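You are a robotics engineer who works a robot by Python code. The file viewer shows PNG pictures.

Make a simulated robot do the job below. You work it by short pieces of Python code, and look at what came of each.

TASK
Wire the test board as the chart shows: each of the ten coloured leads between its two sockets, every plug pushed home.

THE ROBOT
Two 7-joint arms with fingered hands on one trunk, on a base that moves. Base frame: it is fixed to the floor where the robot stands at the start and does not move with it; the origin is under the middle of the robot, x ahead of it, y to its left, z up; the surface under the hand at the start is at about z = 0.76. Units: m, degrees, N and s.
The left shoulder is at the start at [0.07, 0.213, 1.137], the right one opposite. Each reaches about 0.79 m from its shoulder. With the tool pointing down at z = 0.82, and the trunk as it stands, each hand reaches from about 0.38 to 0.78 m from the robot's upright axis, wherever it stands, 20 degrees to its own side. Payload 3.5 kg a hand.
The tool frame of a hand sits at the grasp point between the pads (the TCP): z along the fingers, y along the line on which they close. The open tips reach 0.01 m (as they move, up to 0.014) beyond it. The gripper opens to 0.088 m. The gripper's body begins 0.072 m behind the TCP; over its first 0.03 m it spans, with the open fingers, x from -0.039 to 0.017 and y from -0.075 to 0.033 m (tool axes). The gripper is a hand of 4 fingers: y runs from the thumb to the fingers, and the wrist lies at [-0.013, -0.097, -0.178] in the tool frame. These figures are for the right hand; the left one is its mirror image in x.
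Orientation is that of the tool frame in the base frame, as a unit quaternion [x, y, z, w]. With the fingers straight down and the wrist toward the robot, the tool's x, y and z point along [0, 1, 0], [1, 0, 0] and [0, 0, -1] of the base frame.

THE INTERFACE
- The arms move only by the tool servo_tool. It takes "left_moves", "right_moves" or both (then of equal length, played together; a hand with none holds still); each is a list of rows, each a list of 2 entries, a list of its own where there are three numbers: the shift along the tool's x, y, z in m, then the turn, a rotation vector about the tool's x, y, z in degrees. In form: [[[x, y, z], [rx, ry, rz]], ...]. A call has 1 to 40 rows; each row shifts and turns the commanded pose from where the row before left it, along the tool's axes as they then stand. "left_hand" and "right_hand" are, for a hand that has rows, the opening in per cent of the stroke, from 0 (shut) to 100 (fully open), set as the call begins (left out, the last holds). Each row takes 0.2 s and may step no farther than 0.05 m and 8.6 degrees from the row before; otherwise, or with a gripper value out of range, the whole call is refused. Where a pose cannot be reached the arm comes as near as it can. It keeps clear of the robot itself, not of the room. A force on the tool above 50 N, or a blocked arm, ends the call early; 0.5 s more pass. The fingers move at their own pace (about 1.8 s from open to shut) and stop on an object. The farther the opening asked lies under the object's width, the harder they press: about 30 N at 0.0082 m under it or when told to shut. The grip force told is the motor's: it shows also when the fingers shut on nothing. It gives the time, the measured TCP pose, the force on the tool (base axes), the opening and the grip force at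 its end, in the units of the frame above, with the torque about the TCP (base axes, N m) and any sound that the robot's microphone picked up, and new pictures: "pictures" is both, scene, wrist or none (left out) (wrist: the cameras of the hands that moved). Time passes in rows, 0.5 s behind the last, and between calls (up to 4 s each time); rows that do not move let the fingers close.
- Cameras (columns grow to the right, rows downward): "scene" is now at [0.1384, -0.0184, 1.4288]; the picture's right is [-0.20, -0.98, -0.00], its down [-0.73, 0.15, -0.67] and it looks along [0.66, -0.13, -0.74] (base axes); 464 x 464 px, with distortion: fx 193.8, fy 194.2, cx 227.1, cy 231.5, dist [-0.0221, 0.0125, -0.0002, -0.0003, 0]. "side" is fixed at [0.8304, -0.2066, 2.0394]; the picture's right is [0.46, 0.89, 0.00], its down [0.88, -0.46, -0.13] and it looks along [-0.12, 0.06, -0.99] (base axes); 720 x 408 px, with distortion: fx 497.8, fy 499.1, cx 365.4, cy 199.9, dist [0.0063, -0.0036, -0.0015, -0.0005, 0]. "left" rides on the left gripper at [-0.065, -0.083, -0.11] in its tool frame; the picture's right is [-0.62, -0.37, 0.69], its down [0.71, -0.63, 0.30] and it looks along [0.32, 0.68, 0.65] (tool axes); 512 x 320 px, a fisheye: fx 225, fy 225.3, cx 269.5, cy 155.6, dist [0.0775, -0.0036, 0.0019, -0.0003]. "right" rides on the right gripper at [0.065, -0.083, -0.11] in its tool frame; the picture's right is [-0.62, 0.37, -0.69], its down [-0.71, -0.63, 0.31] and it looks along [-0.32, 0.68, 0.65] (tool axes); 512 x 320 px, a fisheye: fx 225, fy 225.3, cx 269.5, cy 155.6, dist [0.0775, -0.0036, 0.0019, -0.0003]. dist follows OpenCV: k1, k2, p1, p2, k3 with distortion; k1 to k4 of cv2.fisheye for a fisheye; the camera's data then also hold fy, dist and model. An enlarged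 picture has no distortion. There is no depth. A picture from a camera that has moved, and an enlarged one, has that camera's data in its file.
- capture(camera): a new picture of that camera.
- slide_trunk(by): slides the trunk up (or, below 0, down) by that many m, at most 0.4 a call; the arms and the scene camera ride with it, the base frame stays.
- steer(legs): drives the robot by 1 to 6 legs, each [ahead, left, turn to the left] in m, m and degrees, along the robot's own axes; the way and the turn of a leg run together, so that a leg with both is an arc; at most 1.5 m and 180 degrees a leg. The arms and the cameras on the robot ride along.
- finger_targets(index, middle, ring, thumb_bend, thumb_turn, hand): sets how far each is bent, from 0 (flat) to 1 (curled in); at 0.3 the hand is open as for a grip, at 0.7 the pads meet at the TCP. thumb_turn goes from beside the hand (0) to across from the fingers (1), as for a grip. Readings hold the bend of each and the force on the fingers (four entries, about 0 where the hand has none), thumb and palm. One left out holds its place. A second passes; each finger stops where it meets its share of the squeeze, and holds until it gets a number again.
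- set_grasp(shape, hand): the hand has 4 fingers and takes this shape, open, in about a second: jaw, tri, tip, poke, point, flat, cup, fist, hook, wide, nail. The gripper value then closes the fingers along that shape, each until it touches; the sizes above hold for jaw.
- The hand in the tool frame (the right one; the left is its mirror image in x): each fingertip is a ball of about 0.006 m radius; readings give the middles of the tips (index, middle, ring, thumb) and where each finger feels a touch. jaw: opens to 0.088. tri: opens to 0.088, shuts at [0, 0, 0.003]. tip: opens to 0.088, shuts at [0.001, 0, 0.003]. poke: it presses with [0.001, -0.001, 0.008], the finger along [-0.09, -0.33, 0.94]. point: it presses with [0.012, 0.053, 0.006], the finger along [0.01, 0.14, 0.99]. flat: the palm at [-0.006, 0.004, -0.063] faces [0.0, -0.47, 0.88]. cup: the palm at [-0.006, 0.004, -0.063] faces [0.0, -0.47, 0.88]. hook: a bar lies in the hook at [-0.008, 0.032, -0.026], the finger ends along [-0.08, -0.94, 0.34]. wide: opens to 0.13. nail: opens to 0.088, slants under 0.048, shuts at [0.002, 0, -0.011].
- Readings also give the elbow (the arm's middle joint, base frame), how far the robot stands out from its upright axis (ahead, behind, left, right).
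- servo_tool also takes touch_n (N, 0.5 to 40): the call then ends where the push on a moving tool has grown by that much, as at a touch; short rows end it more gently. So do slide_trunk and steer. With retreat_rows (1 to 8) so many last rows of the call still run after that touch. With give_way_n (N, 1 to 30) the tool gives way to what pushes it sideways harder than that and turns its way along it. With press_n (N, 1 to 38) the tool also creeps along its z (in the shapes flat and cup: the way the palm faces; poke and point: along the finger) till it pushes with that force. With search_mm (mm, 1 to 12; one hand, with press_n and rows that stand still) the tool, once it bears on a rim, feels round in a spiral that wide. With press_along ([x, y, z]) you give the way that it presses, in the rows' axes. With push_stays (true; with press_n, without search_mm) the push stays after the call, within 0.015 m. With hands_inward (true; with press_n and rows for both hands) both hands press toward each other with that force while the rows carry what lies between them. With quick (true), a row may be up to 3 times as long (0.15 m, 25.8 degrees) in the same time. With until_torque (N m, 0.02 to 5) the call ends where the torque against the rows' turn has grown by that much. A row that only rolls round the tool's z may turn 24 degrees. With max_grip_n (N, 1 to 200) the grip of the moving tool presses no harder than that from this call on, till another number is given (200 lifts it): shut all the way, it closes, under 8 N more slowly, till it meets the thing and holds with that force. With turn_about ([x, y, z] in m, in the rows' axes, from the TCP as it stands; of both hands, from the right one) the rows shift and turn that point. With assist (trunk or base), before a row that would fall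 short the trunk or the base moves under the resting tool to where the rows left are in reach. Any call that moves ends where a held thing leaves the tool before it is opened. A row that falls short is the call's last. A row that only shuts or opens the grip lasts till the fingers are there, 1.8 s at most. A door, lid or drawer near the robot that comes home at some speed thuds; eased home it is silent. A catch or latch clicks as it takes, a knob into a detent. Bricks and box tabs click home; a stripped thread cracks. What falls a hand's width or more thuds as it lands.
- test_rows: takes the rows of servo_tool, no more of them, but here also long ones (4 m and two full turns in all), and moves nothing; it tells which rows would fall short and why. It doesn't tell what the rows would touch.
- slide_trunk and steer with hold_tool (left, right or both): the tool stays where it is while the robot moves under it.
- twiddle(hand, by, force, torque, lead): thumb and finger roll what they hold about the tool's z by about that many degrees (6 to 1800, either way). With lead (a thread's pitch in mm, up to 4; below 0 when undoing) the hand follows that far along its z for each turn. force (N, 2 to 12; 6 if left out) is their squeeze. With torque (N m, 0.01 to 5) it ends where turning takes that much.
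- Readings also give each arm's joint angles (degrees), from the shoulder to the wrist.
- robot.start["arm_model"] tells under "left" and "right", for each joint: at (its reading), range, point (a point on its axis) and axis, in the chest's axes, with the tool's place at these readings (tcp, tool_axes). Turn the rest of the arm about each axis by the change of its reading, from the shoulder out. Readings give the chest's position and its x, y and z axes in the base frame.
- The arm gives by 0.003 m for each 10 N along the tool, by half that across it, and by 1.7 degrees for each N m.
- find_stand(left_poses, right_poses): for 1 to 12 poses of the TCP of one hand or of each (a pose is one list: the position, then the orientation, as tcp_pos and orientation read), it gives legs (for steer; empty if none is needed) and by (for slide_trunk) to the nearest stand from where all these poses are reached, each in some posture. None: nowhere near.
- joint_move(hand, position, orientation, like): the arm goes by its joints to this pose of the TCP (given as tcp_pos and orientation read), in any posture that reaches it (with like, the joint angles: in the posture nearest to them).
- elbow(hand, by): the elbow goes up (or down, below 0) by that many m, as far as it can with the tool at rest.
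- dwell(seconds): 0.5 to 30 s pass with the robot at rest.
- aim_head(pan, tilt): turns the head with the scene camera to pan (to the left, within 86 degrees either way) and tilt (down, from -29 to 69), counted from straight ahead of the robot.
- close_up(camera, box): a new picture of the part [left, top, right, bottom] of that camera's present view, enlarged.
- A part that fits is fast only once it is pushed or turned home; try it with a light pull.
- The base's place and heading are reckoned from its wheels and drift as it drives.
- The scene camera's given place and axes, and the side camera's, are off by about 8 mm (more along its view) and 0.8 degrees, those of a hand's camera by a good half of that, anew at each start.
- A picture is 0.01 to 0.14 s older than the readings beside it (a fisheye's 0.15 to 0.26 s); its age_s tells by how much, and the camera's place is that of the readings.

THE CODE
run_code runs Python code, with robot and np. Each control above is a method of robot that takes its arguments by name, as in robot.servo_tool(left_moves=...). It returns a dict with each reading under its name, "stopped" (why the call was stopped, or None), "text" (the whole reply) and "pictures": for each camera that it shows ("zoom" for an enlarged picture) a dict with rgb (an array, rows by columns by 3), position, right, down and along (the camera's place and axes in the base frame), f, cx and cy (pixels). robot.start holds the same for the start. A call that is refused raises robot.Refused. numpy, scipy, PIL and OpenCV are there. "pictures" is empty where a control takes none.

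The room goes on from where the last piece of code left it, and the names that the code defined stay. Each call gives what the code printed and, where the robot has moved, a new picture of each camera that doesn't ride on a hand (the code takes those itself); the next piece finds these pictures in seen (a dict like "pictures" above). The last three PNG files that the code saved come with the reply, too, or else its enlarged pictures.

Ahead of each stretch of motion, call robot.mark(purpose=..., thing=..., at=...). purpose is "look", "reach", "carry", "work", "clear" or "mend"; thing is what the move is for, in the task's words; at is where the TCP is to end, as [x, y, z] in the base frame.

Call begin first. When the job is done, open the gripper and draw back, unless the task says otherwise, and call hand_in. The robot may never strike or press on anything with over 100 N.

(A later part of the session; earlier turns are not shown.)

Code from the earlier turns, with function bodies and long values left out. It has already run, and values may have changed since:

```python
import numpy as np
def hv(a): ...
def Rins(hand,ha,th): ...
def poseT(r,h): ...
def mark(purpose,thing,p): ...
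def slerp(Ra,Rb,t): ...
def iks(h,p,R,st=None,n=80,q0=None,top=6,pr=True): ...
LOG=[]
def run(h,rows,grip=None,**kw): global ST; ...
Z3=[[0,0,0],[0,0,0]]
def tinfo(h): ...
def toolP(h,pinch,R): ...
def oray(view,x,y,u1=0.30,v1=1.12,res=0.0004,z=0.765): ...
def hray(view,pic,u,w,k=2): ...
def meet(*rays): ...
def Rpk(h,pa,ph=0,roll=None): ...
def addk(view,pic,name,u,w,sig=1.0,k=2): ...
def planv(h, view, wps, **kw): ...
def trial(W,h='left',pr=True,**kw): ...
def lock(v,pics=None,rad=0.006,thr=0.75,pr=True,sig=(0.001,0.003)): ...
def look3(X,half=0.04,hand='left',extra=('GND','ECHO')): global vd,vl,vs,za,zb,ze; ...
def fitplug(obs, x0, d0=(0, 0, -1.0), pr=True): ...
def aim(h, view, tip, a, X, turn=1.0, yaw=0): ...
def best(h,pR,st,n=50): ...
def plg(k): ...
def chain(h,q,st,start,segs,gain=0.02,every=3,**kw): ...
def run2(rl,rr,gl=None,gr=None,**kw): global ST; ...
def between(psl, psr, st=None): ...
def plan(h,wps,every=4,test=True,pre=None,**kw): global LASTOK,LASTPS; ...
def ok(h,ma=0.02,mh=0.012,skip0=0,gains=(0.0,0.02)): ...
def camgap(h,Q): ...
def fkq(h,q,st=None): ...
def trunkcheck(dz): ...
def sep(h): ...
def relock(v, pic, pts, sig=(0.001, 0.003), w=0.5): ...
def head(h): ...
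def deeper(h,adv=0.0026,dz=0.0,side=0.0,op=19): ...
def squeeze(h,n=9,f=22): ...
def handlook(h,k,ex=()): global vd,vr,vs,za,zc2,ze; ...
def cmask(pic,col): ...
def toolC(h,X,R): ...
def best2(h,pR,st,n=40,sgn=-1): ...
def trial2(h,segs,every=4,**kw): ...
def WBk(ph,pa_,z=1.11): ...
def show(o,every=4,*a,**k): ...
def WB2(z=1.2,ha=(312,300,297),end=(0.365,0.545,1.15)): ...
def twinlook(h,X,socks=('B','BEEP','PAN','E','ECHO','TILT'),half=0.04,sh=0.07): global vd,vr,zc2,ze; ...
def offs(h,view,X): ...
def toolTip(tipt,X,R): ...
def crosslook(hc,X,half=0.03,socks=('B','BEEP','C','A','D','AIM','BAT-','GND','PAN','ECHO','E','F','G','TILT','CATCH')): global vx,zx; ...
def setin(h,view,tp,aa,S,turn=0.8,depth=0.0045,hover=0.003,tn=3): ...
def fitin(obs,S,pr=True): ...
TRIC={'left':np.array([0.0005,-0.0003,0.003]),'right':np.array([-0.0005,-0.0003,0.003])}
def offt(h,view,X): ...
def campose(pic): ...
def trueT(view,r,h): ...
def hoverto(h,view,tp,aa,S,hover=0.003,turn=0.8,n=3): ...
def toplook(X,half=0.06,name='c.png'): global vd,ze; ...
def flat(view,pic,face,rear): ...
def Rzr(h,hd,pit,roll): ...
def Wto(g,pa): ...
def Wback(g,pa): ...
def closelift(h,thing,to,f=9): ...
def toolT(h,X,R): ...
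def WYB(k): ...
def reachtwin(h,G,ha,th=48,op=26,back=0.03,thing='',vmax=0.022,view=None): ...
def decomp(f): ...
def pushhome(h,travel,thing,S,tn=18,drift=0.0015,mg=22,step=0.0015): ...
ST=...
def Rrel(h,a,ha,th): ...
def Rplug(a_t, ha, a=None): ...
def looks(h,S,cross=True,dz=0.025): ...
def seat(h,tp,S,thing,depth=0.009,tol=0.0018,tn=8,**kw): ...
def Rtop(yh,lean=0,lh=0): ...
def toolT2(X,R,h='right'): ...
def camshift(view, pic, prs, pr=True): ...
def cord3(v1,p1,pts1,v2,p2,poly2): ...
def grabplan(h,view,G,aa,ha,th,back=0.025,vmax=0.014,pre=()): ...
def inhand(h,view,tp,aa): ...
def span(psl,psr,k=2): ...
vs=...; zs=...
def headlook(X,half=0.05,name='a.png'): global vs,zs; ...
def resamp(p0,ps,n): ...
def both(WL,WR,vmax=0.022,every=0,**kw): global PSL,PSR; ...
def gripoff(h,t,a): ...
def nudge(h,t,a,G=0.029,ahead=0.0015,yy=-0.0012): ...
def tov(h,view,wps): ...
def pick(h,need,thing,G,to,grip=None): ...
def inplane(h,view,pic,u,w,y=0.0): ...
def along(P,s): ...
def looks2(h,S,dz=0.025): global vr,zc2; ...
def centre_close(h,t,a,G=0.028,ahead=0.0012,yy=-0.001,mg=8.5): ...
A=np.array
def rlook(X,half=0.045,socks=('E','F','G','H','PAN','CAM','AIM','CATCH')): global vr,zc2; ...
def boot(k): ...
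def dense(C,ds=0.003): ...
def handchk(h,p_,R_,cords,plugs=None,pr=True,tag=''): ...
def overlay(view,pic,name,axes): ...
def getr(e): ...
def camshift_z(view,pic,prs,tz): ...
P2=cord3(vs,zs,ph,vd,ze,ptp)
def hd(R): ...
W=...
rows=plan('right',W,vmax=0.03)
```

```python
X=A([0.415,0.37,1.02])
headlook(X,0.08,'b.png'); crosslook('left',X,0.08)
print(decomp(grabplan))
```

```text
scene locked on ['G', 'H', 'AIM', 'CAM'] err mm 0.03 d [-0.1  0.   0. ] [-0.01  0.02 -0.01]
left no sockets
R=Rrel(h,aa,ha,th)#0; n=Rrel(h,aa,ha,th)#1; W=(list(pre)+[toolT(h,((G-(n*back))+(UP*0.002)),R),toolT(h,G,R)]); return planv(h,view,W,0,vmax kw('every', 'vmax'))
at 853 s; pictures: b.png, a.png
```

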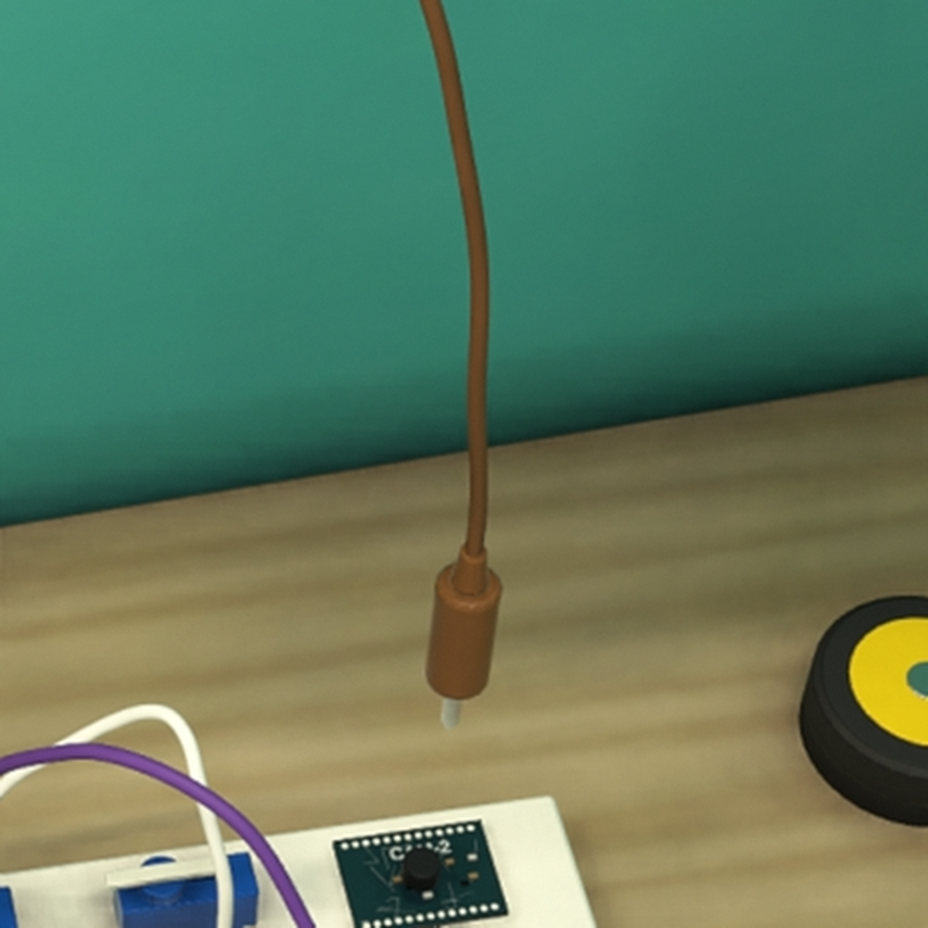

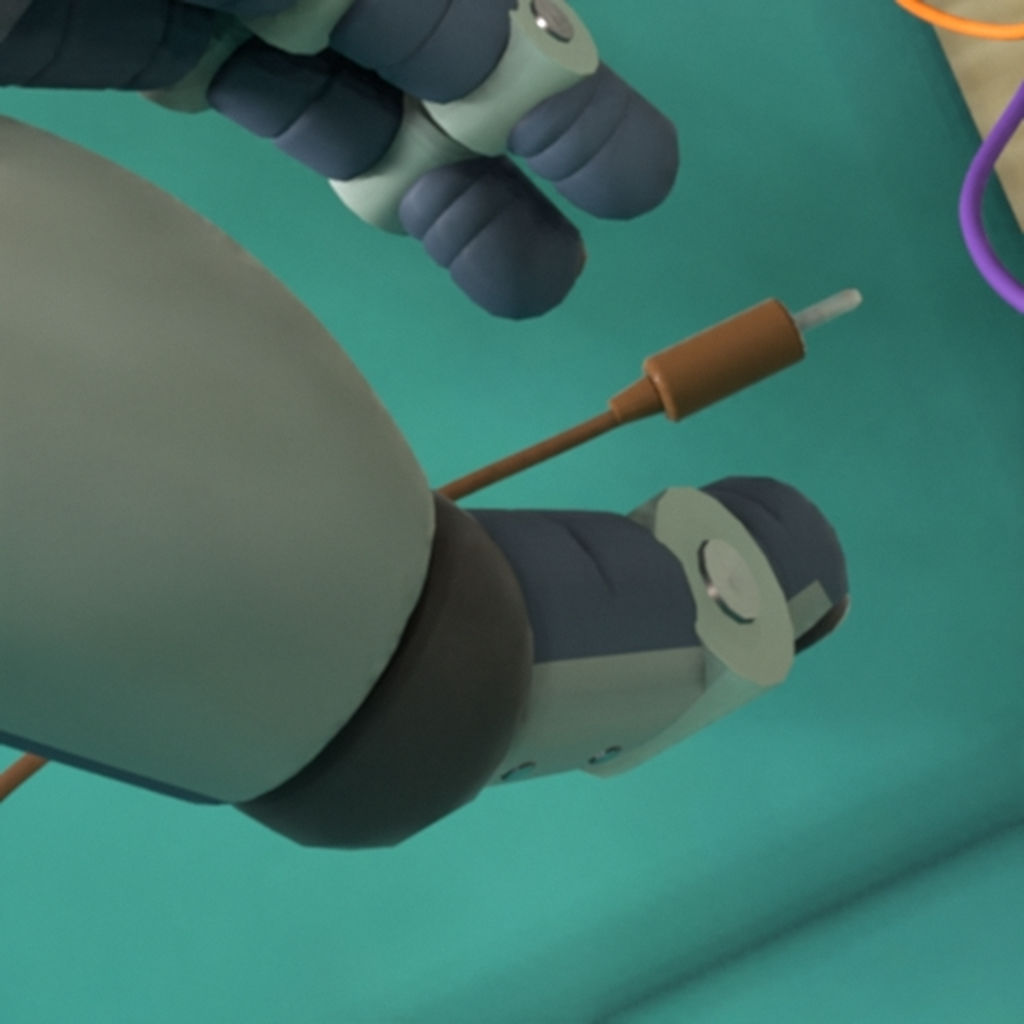

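```python
vx.d=np.r_[A([-0.3,-0.8,0])*1e-3,np.radians([-0.12,0.02,-0.06])]
tp,aa=fitplug([(vs,zs,'tip',450,727),(vs,zs,'boot',474,552),(vs,zs,'rear',468,586),(vx,zx,'tip',860,296),(vx,zx,'boot',616,412),(vx,zx,'face',788,329),(vx,zx,'rear',662,389)],A([0.415,0.37,0.96]))
print(tp,aa)
P=cord3(vs,zs,[(474,552),(478,500),(478,440),(478,380),(480,320),(480,270),(474,210),(463,150),(452,90),(440,35)],vx,zx,[(630,406),(616,412),(530,456),(445,496),(30,770),(0,790),(-100,860)])
Gc,ac=along(P,0.055); print(Gc,ac)
overlay(vx,zx,'a.png',[(tp,aa,(255,0,0))])
```

```text
plug tip [0.4078 0.37   0.9547] dir [-0.072  0.019 -0.997] tilt 4.2 heading 165 max res mm 0.56
[0.4078 0.37   0.9547] [-0.0715  0.0193 -0.9973]
(474, 552) [609. 415.] [0.411  0.3692 1.0027] 0.1
(478, 500) [539. 451.] [0.4121 0.3695 1.016 ] 0.1
(478, 440) [456. 491.] [0.413  0.3708 1.0311] 0.0
(478, 380) [381. 538.] [0.4152 0.3716 1.0448] 0.7
(480, 320) [317. 580.] [0.4177 0.3717 1.0566] 0.3
(480, 270) [264. 615.] [0.4198 0.372  1.0662] 0.1
(474, 210) [190. 665.] [0.422  0.3738 1.0789] 0.7
(463, 150) [126. 707.] [0.4243 0.3758 1.0898] 0.2
(452, 90) [ 51. 756.] [0.4265 0.3782 1.1016] 0.2
(440, 35) [-13. 799.] [0.4285 0.3804 1.1116] 0.1
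[0.4178 0.3717 1.0571] [-0.2081 -0.0235 -0.9778]
at 853 s; pictures: a.png
```

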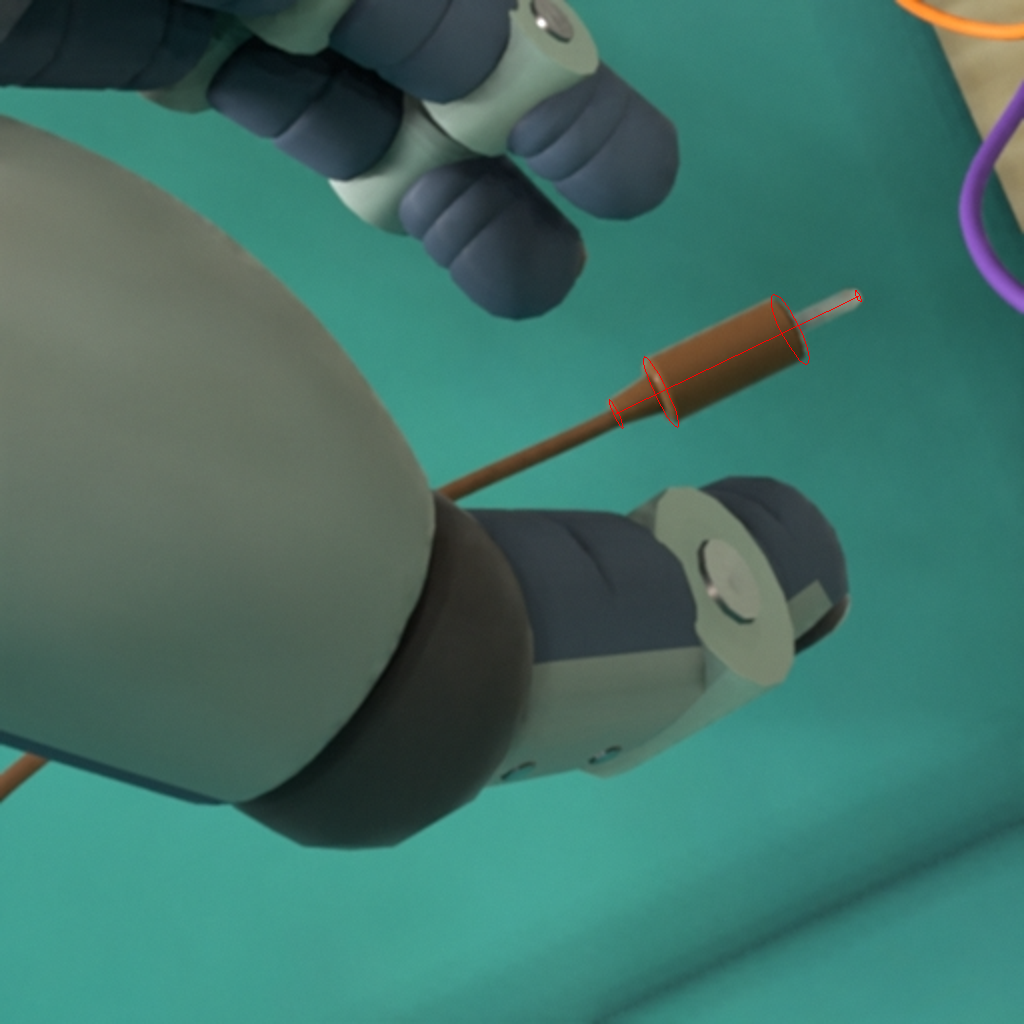

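```python
rows=grabplan('left',vx,Gc+hv(304)*0.0012,ac,304,48)
print(LASTOK, ok('left'))
if LASTOK:
    mark('reach','brown cord',Gc)
    run('left',rows+[Z3]*2,30); tinfo('left')
    crosslook('left',Gc-A([0,0,0.02]),0.05); headlook(Gc,0.06,'b.png')
```

```text
gain 0.0 arm 0.139 chart @13 hand 0.147 wallB @13 maxerr 0.000 end q [113  -8  23  58 -62 -38 -92]
gain 0.02 arm 0.137 chart @13 hand 0.147 wallB @13 maxerr 0.000 end q [ 111    2   45   68  -30  -47 -115]
14 rows: every row is in reach
True True
left stop: None T [0.4165 0.3742 1.0584] F [-0.37    0.3913 -0.5   ] w 0.0258 grip 0.1 q [115  -8  22  60 -62 -36 -93] el [0.26 0.69 1.28] zc 1.1822
    {'left_mean force': [0.24, -0.19, 0.0], 'right_mean force': [0.3, 0.12, 0.14], 'right_touch': [[0.0064, 0.0045, 0.0037], [-0.0064, 0.0051, 0.004], None, [-0.0001, -0.0071, 0.0033]], "left joints allow a turn about the tool's z of": [70.0, -210.0]}
  pinch [0.4178 0.3719 1.0554] ff [0.1, 0.0, 0.0, 0.1, 0.0, 0.1] tips [-0.0075, 0.0195, 0.0039] [0.0007, -0.0202, 0.0021] touch None depth None
left locked on ['AIM', 'G'] err mm 0.04 d [-0.6 -0.6  0.2] [-0.12  0.1  -0.04]
scene locked on ['G', 'H', 'AIM', 'CAM'] err mm 0.03 d [-0.1  0.   0.1] [-0.02  0.02 -0.01]
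at 857 s; pictures: scene, side, a.png, b.png
```

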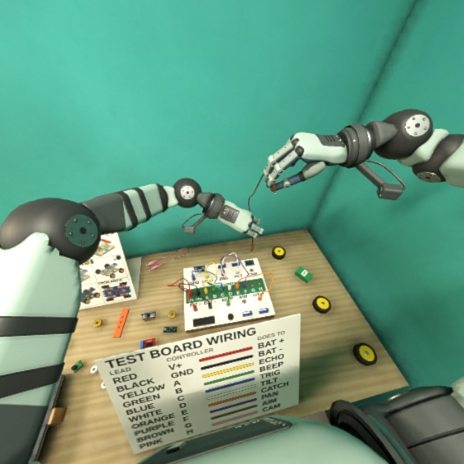

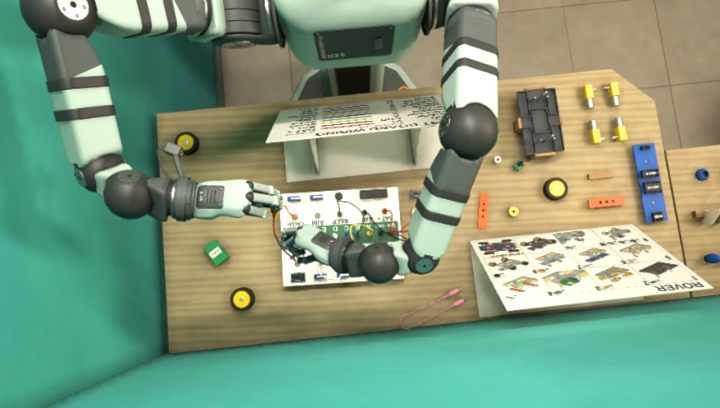

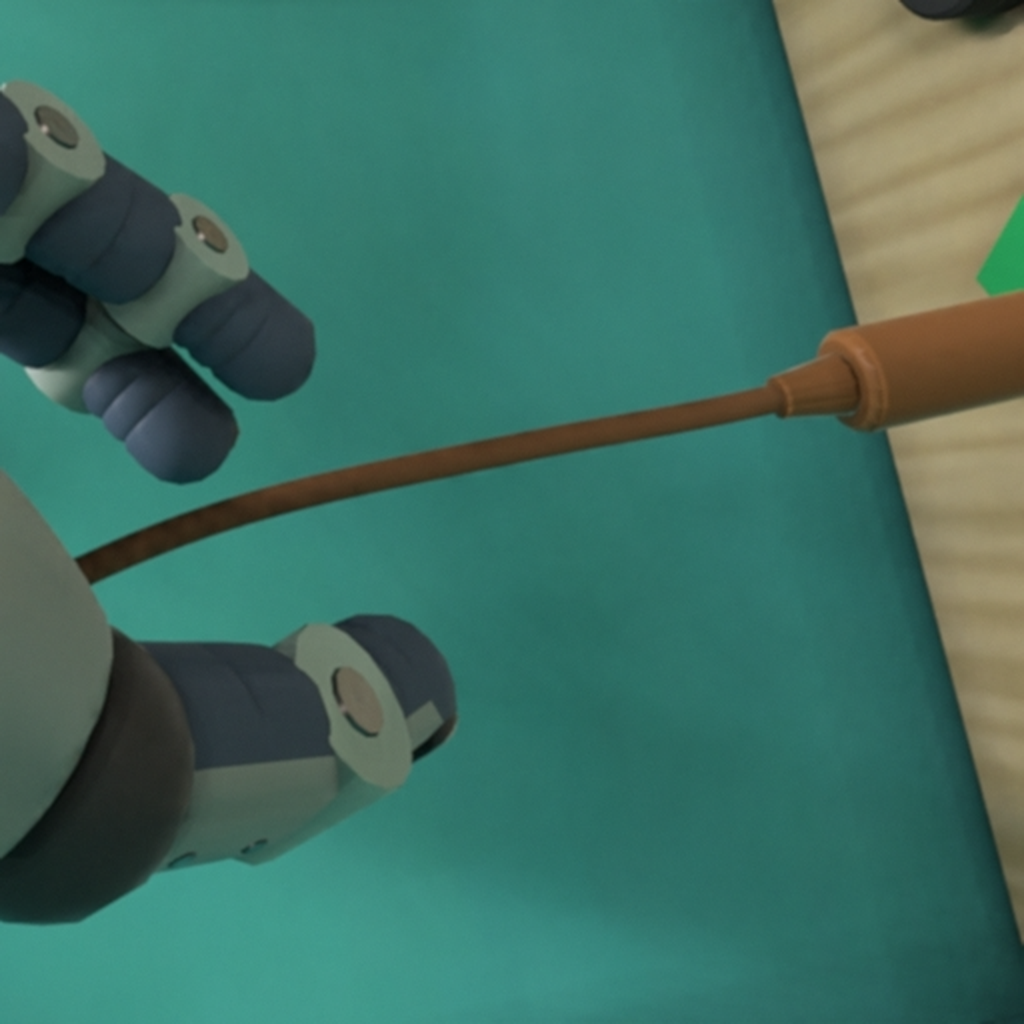

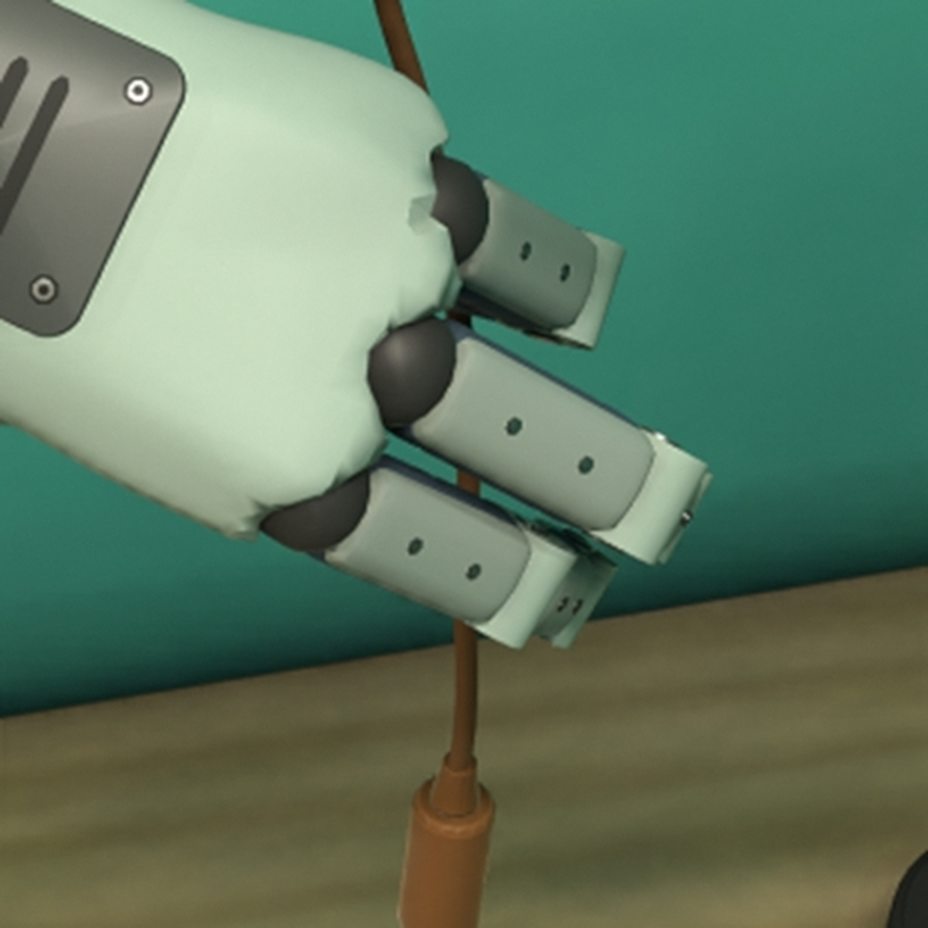

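```python
poly=[(790,398),(776,399),(650,423),(500,451),(350,481),(250,506),(150,541),(85,570),(0,615),(-100,675)]
P=cord3(vs,zs,[(461,760),(465,700),(466,640),(468,480),(460,320)],vx,zx,poly)
pl,Rl=trueT(vx,ST,'left')
print(np.round((P-pl)@Rl*1000,1))
print('pinch',TRIC['left']*1000)
```

```text
(461, 760) [773. 400.] [0.414  0.3685 1.0011] 0.0
(465, 700) [669. 419.] [0.4145 0.3691 1.0139] 0.1
(466, 640) [565. 439.] [0.4149 0.3701 1.0265] 0.1
(468, 480) [291. 496.] [0.4164 0.3725 1.0577] 0.0
(460, 320) [ 57. 585.] [0.4215 0.3746 1.0828] 0.1
[[-36.2  -4.4  43.9]
 [-27.9  -2.7  34.4]
 [-19.9  -1.3  24.7]
 [  0.3   2.    0.9]
 [ 18.4   1.3 -17.3]]
pinch [ 0.5 -0.3  3. ]
at 857 s; pictures: none, as the robot has not moved
```

```python
mark('reach','brown cord',Gc)
run('left',[Z3]*6,0,max_grip_n=7); tinfo('left')
crosslook('left',Gc-A([0,0,0.01]),0.04)
print(decomp(both)); print(decomp(between)); print(decomp(ok))
RL=Rins('left',304,48)
pr,Rr=poseT(ST,'right'); pl,Rl=poseT(ST,'left')
Rf=Rins('right',66,48)
WL=[(A([0.415,0.385,1.075]),slerp(Rl,RL,0.3)),(A([0.413,0.392,1.115]),slerp(Rl,RL,0.6)),(A([0.411,0.394,1.16]),RL),(A([0.41,0.392,1.19]),RL),(A([0.41,0.39,1.195]),RL)]
WR=[(A([0.356,0.29,1.228]),slerp(Rr,Rf,0.25)),(A([0.392,0.245,1.145]),slerp(Rr,Rf,0.55)),(A([0.422,0.275,1.06]),slerp(Rr,Rf,0.85)),(A([0.433,0.325,1.02]),Rf),(A([0.442,0.36,0.999]),Rf)]
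rl,rr,good,d=both(WL,WR); print(good,np.round(d,3))
```

```text
left stop: None T [0.4167 0.3745 1.0584] F [ 0.0911 -0.5017 -0.7   ] w 0.0 grip 7.1 q [115  -8  22  60 -62 -36 -93] el [0.26 0.69 1.28] zc 1.1822
    {'left_mean force': [0.14, -0.04, -0.02], 'right_mean force': [0.02, 0.07, -0.03], 'right_touch': [[0.0068, 0.0051, 0.004], [-0.0068, 0.0041, 0.0031], None, [0.0011, -0.0068, 0.0051]], "left joints allow a turn about the tool's z of": [70.0, -210.0]}
  pinch [0.418  0.3721 1.0554] ff [0.0, 0.0, 0.1, 0.0, 0.0, 0.1] tips [-0.0061, -0.0041, 0.0012] [0.0007, -0.0059, 0.0033] touch None depth None
left locked on ['AIM', 'G'] err mm 0.04 d [-0.5 -0.5  0.1] [-0.11  0.08 -0.04]
plan('left',WL,every,vmax kw('every', 'vmax')); <BUILD_MAP >; <DICT_MERGE >; <CALL_FUNCTION_EX >; a=kw; psl=LASTPS; plan('right',WR,every,vmax kw('every', 'vmax')); <BUILD_MAP >; <DICT_MERGE >; <CALL_FUNCTION_EX >; b=kw; psr=LASTPS; n=max(len(psl),len(psr)); l0=poseT(ST,'left'); r0=poseT(ST,'right'); PSL=resamp(l0,psl,n); PSR=resamp(r0,psr,n); d=between(PSL,PSR); x=each(zip(PSL,PSR))#0; y=each(zip(PSL,PSR))#1;   append np.linalg.norm((x[0]-y[0])); <JUMP_BACKWARD to L1>; zip(PSL,PSR); y=y; x=x; print('hand distance',np.round([][[None,None,2]],3)); IF_FALSE a ->664; a; return [torows(l0[0],l0[1],PSL),torows(r0[0],r0[1],PSR),b,d]; ok; y=ok; x=('left',); <RERAISE >
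IF_TRUE st ->48; st; st=standT(ST); n=max(len(psl),len(psr)); <BUILD_MAP >; S=?; h=each([['left',psl],['right',psr]])#0; ps=each([['left',psl],['right',psr]])#1; IF_TRUE list(ps) ->210; list(ps); ps=[poseT(ST,h)]; ps=(ps+=([ps[-1]]*(n-len(ps)))); o=sim(h,ps,ST[(h+'_joint angles')],st,0.02); a=ARM[h]; Rs=Rz(st[2]); c=np.array([st[0],st[1],st[3]]); x=each(o);   append x['q']; <JUMP_BACKWARD to L4>; o; x=x; X=a.armsph(a.fk(np.radians([]))[2])#0; r=a.armsph(a.fk(np.radians([]))[2])#1; p=each(ps)#0; _=each(ps)#1;   append p; <JUMP_BACKWARD to L6>; ps; _=_; p=p; _=each(ps)#0; R=each(ps)#1;   append R; <JUMP_BACKWARD to L8>; ps; R=R; _=_; Xh=handsph(h,np.array([]),np.array([]))#0; rh=handsph(h,np.array([]),np.array([]))#1; p=each(ps)#0; _=each(ps)#1;   append p; <JUMP_BACKWARD to L10>; ps; _=_; p=p; S[h]=[np.concatenate([((X@Rs.T)+c),Xh,np.array([])[[[None,None],None]]],1),np.r_[[r,rh,0.02]]]; <JUMP_BACKWARD to L2>; [['left',psl],['right',psr]]; D=((np.linalg.norm((S['left'][0][[[None,None],[None,None],None]]-S['right'][0][[[None,None],None]]),-1 kw('axis',))-S['left'][1][[[None,None],None]])-S['right'][1]); m=D.min((1, 2)); print(('arms apart %.3f @%d'%[m.min(),m.argmin()])); return m.min(); <SWAP>; ?; <SWAP>; x=?; <RERAISE >; <SWAP>; ?; <SWAP>; _=?; p=?; <RERAISE >; <SWAP>; ?; <SWAP>; R=?; _=?; <RERAISE >; <SWAP>; ?; <SWAP>; _=?; p=?; <RERAISE >
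good=LASTOK; gain=each(gains); o=sim(h,LASTPS,ST[(h+'_joint angles')],standT(ST),gain)[skip0:None]; <MAKE_FUNCTION >; IF_TRUE (<code>(o())bool(<)ma) ->268; <MAKE_FUNCTION >; IF_TRUE (<code>(o())bool(<)mh) ->268; IF_TRUE gain ->220; <JUMP_BACKWARD to L1>; <MAKE_FUNCTION >; IF_TRUE (<code>(o())bool(>)0.004) ->268; <JUMP_BACKWARD to L1>; good=False; <JUMP_BACKWARD to L1>; max; IF_TRUE good ->316; print('NOT RUN: margins too small or out of reach'); return good
gain 0.0 arm 0.141 chart @0 hand 0.150 wallB @0 maxerr 0.000 end q [134  -6  22  65 -64 -37 -89]
gain 0.02 arm 0.142 chart @0 hand 0.150 wallB @0 maxerr 0.000 end q [ 132    3   41   73  -37  -46 -107]
9 rows: every row is in reach
gain 0.0 arm 0.041 wallR @8 hand 0.060 wallR @10 maxerr 0.000 end q [  96   31   35   48  -82  -84 -106]
gain 0.02 arm 0.034 wallR @8 hand 0.060 wallR @10 maxerr 0.000 end q [ 108   34   27   64  -51  -78 -138]
23 rows: every row is in reach
arms apart 0.103 @15
hand distance [0.21  0.203 0.193 0.177 0.162 0.152 0.146 0.148 0.161 0.173 0.19  0.201]
True 0.103
at 859 s; pictures: scene, side, a.png
```

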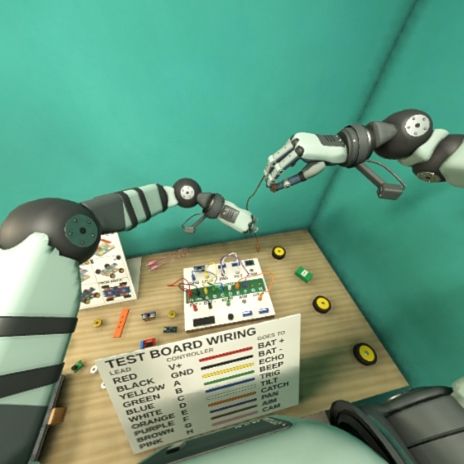

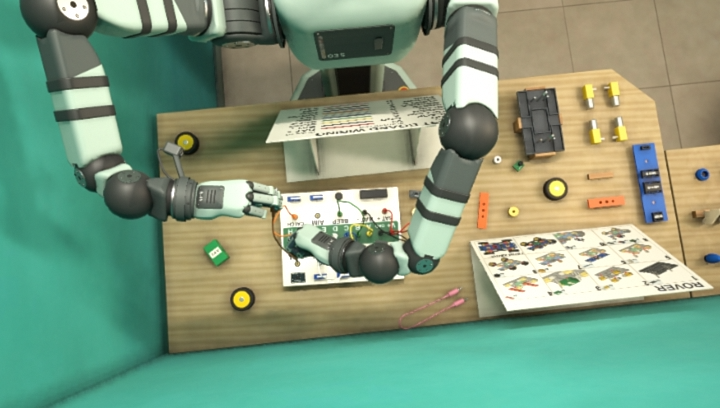

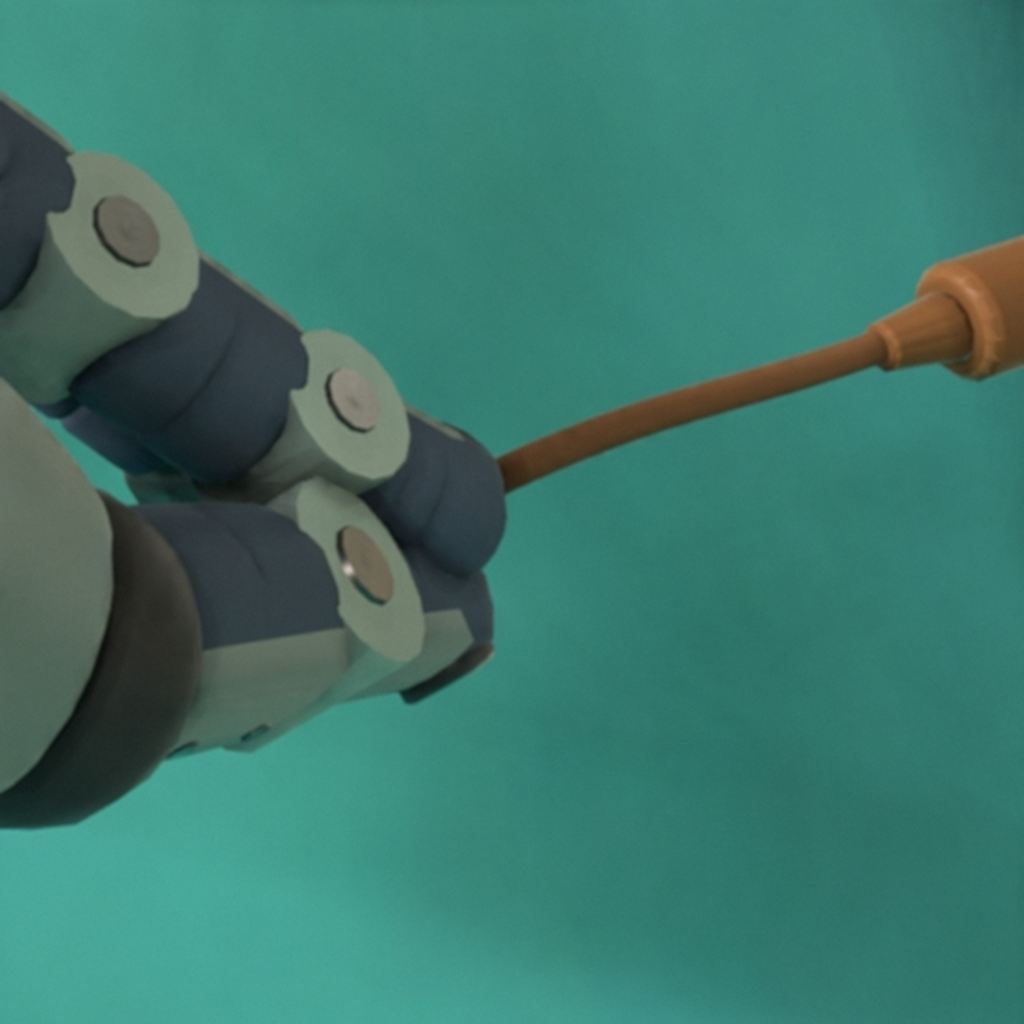

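```python
WR=[(A([0.356,0.295,1.228]),slerp(Rr,Rf,0.25)),(A([0.392,0.256,1.145]),slerp(Rr,Rf,0.55)),(A([0.422,0.282,1.06]),slerp(Rr,Rf,0.85)),(A([0.433,0.327,1.02]),Rf),(A([0.442,0.36,0.999]),Rf)]
rl,rr,good,d=both(WL,WR)
if good and d>0.03:
    mark('carry','brown lead',WR[-1][0])
    run2(rl+[Z3]*2,rr+[Z3]*2); tinfo('right'); tinfo('left')
    headlook(A([0.42,0.38,1.09]),0.14,'b.png'); crosslook('left',A([0.41,0.385,1.15]),0.07)
```

```text
gain 0.0 arm 0.141 chart @0 hand 0.150 wallB @0 maxerr 0.000 end q [134  -6  22  65 -64 -37 -89]
gain 0.02 arm 0.142 chart @0 hand 0.150 wallB @0 maxerr 0.000 end q [ 132    3   41   73  -37  -46 -107]
9 rows: every row is in reach
gain 0.0 arm 0.045 wallR @9 hand 0.071 wallR @10 maxerr 0.000 end q [  96   31   35   48  -82  -84 -106]
gain 0.02 arm 0.037 wallR @8 hand 0.071 wallR @10 maxerr 0.000 end q [ 108   34   27   64  -51  -78 -138]
23 rows: every row is in reach
arms apart 0.096 @12
hand distance [0.21  0.203 0.191 0.172 0.154 0.142 0.136 0.14  0.156 0.171 0.19  0.201]
left stop: None T [0.4099 0.389  1.1961] F [0.1878 0.6121 0.1   ] w 0.0 grip 7.0 q [135  -6  22  66 -64 -37 -88] el [0.21 0.7  1.37] zc 1.1809
    {'left_mean force': [0.25, 0.16, 0.02], 'right_mean force': [0.05, -0.23, -0.1], 'right_touch': [[0.0068, 0.0049, 0.0039], [-0.0077, 0.0055, 0.0042], None, [-0.0014, -0.0065, 0.0024]], "left joints allow a turn about the tool's z of": [60.0, -210.0], "right joints allow a turn about the tool's z of": [360.0, -50.0]}
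right stop: None T [0.4412 0.3569 0.9982] F [ 0.0543 -0.4087  0.4   ] w 0.0066 grip 6.6 q [ 109   35   26   66  -48  -78 -140] el [0.23 0.16 1.24] zc 1.1809
    {'left_mean force': [0.25, 0.16, 0.02], 'right_mean force': [0.05, -0.23, -0.1], 'right_touch': [[0.0068, 0.0049, 0.0039], [-0.0077, 0.0055, 0.0042], None, [-0.0014, -0.0065, 0.0024]], "left joints allow a turn about the tool's z of": [60.0, -210.0], "right joints allow a turn about the tool's z of": [360.0, -50.0]}
  pinch [0.4426 0.3595 0.9955] ff [2.5, 3.7, 0.0, 0.1, 6.0, 0.1] tips [0.0077, 0.0086, 0.0022] [-0.0013, -0.0111, 0.0024] touch [[0.0068, 0.0049, 0.0039], [-0.0077, 0.0055, 0.0042], None, [-0.0014, -0.0065, 0.0024]] depth [0.0077, -0.0029, None, 0.0006]
  pinch [0.4118 0.3867 1.1934] ff [0.0, 0.1, 0.1, 0.1, 0.0, 0.1] tips [-0.0058, -0.0027, 0.0021] [0.0007, -0.0059, 0.0033] touch None depth None
scene locked on ['G', 'H', 'AIM', 'CAM'] err mm 0.03 d [-0.1 -0.   0. ] [-0.01  0.02 -0.01]
left locked on ['G'] err mm 0.02 d [ 0.1 -0.7  0.2] [-0.2  -0.    0.04]
at 866 s; pictures: scene, side, b.png, a.png
```

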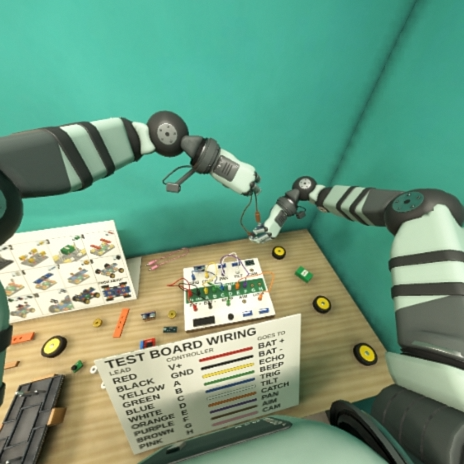

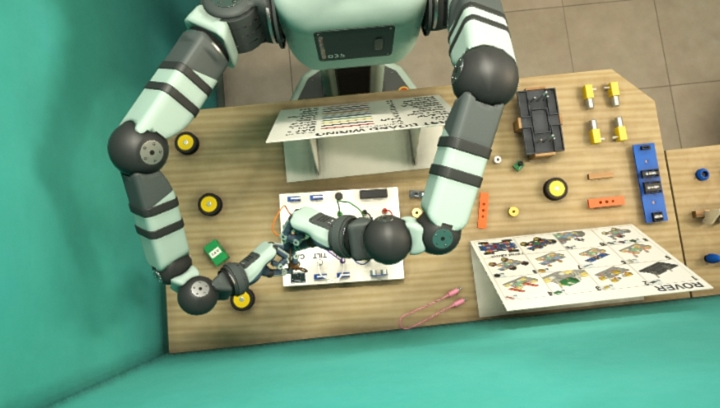

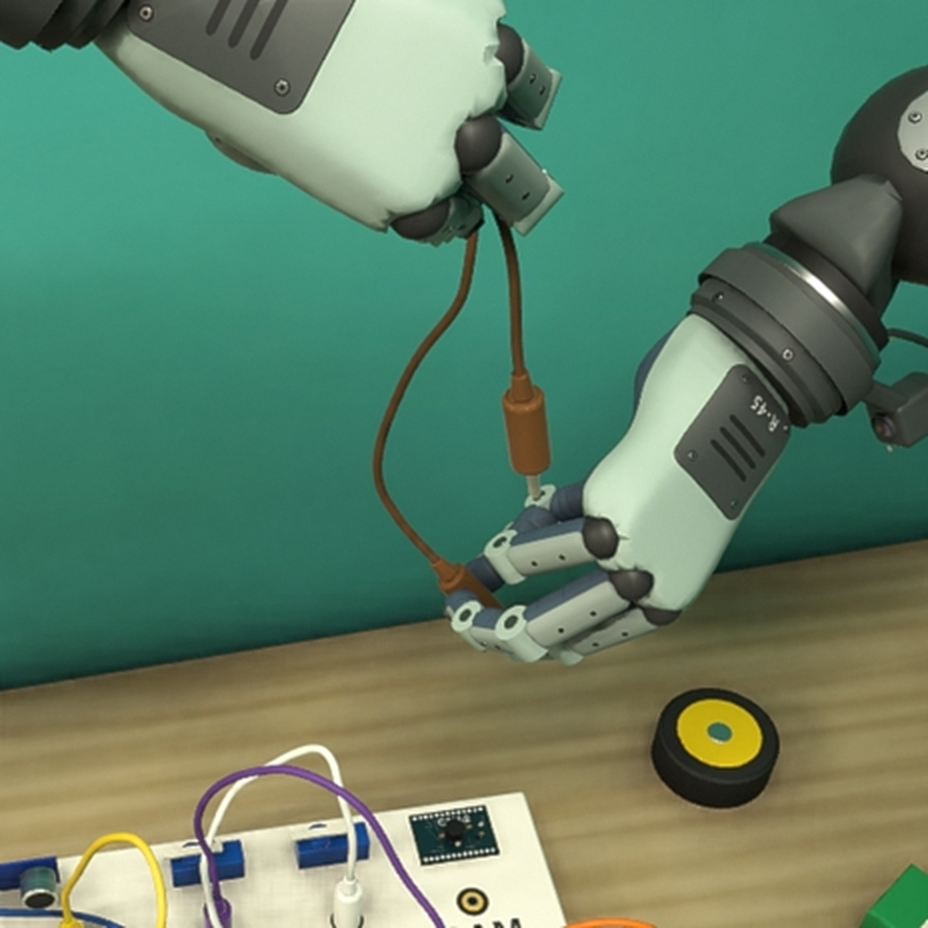

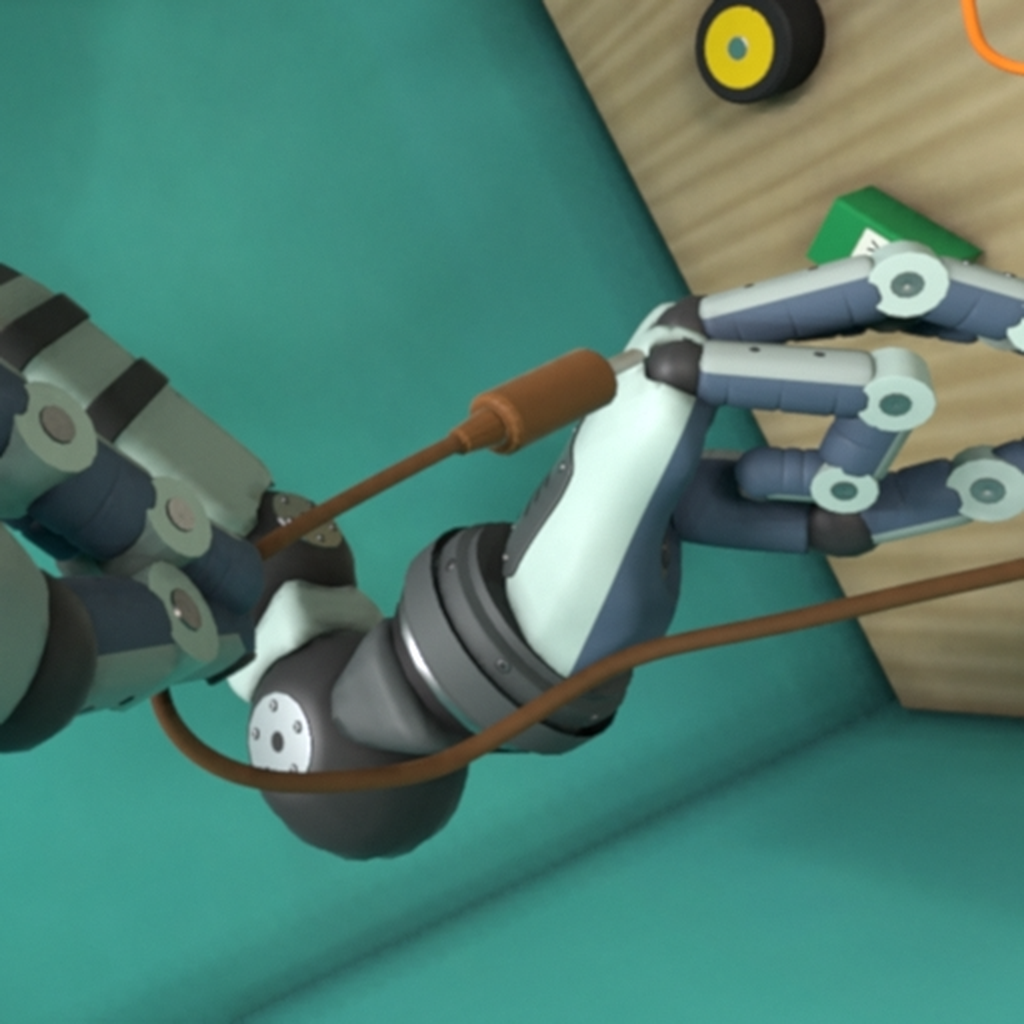

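```python
p,R=poseT(ST,'right')
rows=plan('right',[(p-hv(66)*0.015,R)],pre=[(p,R)]*3,vmax=0.008)
if LASTOK:
    mark('clear','brown plug',p-hv(66)*0.015)
    run('right',rows+[Z3]*2,28); tinfo('right')
```

```text
gain 0.0 arm 0.122 wallB @2 hand 0.122 wallB @0 maxerr 0.000 end q [ 109   37   27   65  -49  -80 -141]
   0 [0.441 0.357 0.998] q [ 108   35   28   64  -48  -79 -140] e 0.000 arm 0.122 wallB hand 0.122 wallB self 0.12
   4 [0.438 0.35  0.998] q [ 108   36   27   65  -49  -79 -140] e 0.000 arm 0.125 wallB hand 0.125 wallB self 0.13
   6 [0.435 0.343 0.998] q [ 108   37   26   65  -50  -80 -140] e 0.000 arm 0.122 wallR hand 0.128 wallB self 0.13
gain 0.02 arm 0.122 wallB @0 hand 0.122 wallB @0 maxerr 0.000 end q [ 108   37   26   65  -50  -80 -140]
7 rows: every row is in reach
right stop: None T [0.4351 0.3451 0.9987] F [-0.0349  0.6315 -1.    ] w 0.0225 grip 0.1 q [ 110   36   24   67  -50  -78 -141] el [0.22 0.15 1.24] zc 1.1808
    {'left_mean force': [0.46, 0.12, 0.02], 'right_mean force': [0.3, 0.19, 0.52], "right joints allow a turn about the tool's z of": [360.0, -50.0]}
  pinch [0.4366 0.3477 0.996 ] ff [0.0, 0.0, 0.1, 0.1, 0.0, 0.0] tips [0.0069, 0.018, 0.0044] [-0.0006, -0.0185, 0.0028] touch None depth None
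at 869 s; pictures: scene, side
```

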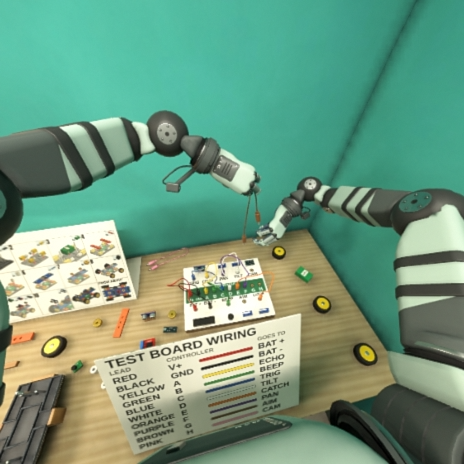

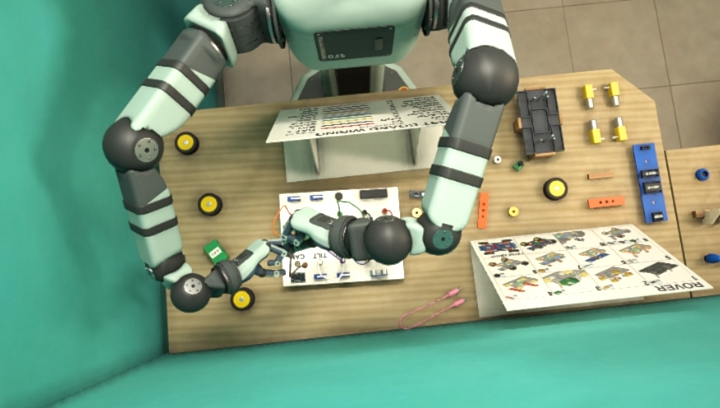

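```python
X=A([0.438,0.386,0.985])
rlook(X,0.045); crosslook('left',X,0.045); headlook(X,0.05,'c.png')
```

```text
right locked on ['G', 'H', 'CAM', 'AIM'] err mm 0.07 d [-0.1  1.6  0.4] [ 0.1   0.08 -0.07]
left locked on ['G', 'CAM'] err mm 0.06 d [ 0.1 -0.7  0.2] [-0.19 -0.03  0.02]
scene locked on ['G', 'H', 'AIM', 'CAM'] err mm 0.03 d [-0.1  0.   0.1] [-0.01  0.02 -0.01]
at 869 s; pictures: b.png, a.png, c.png
```

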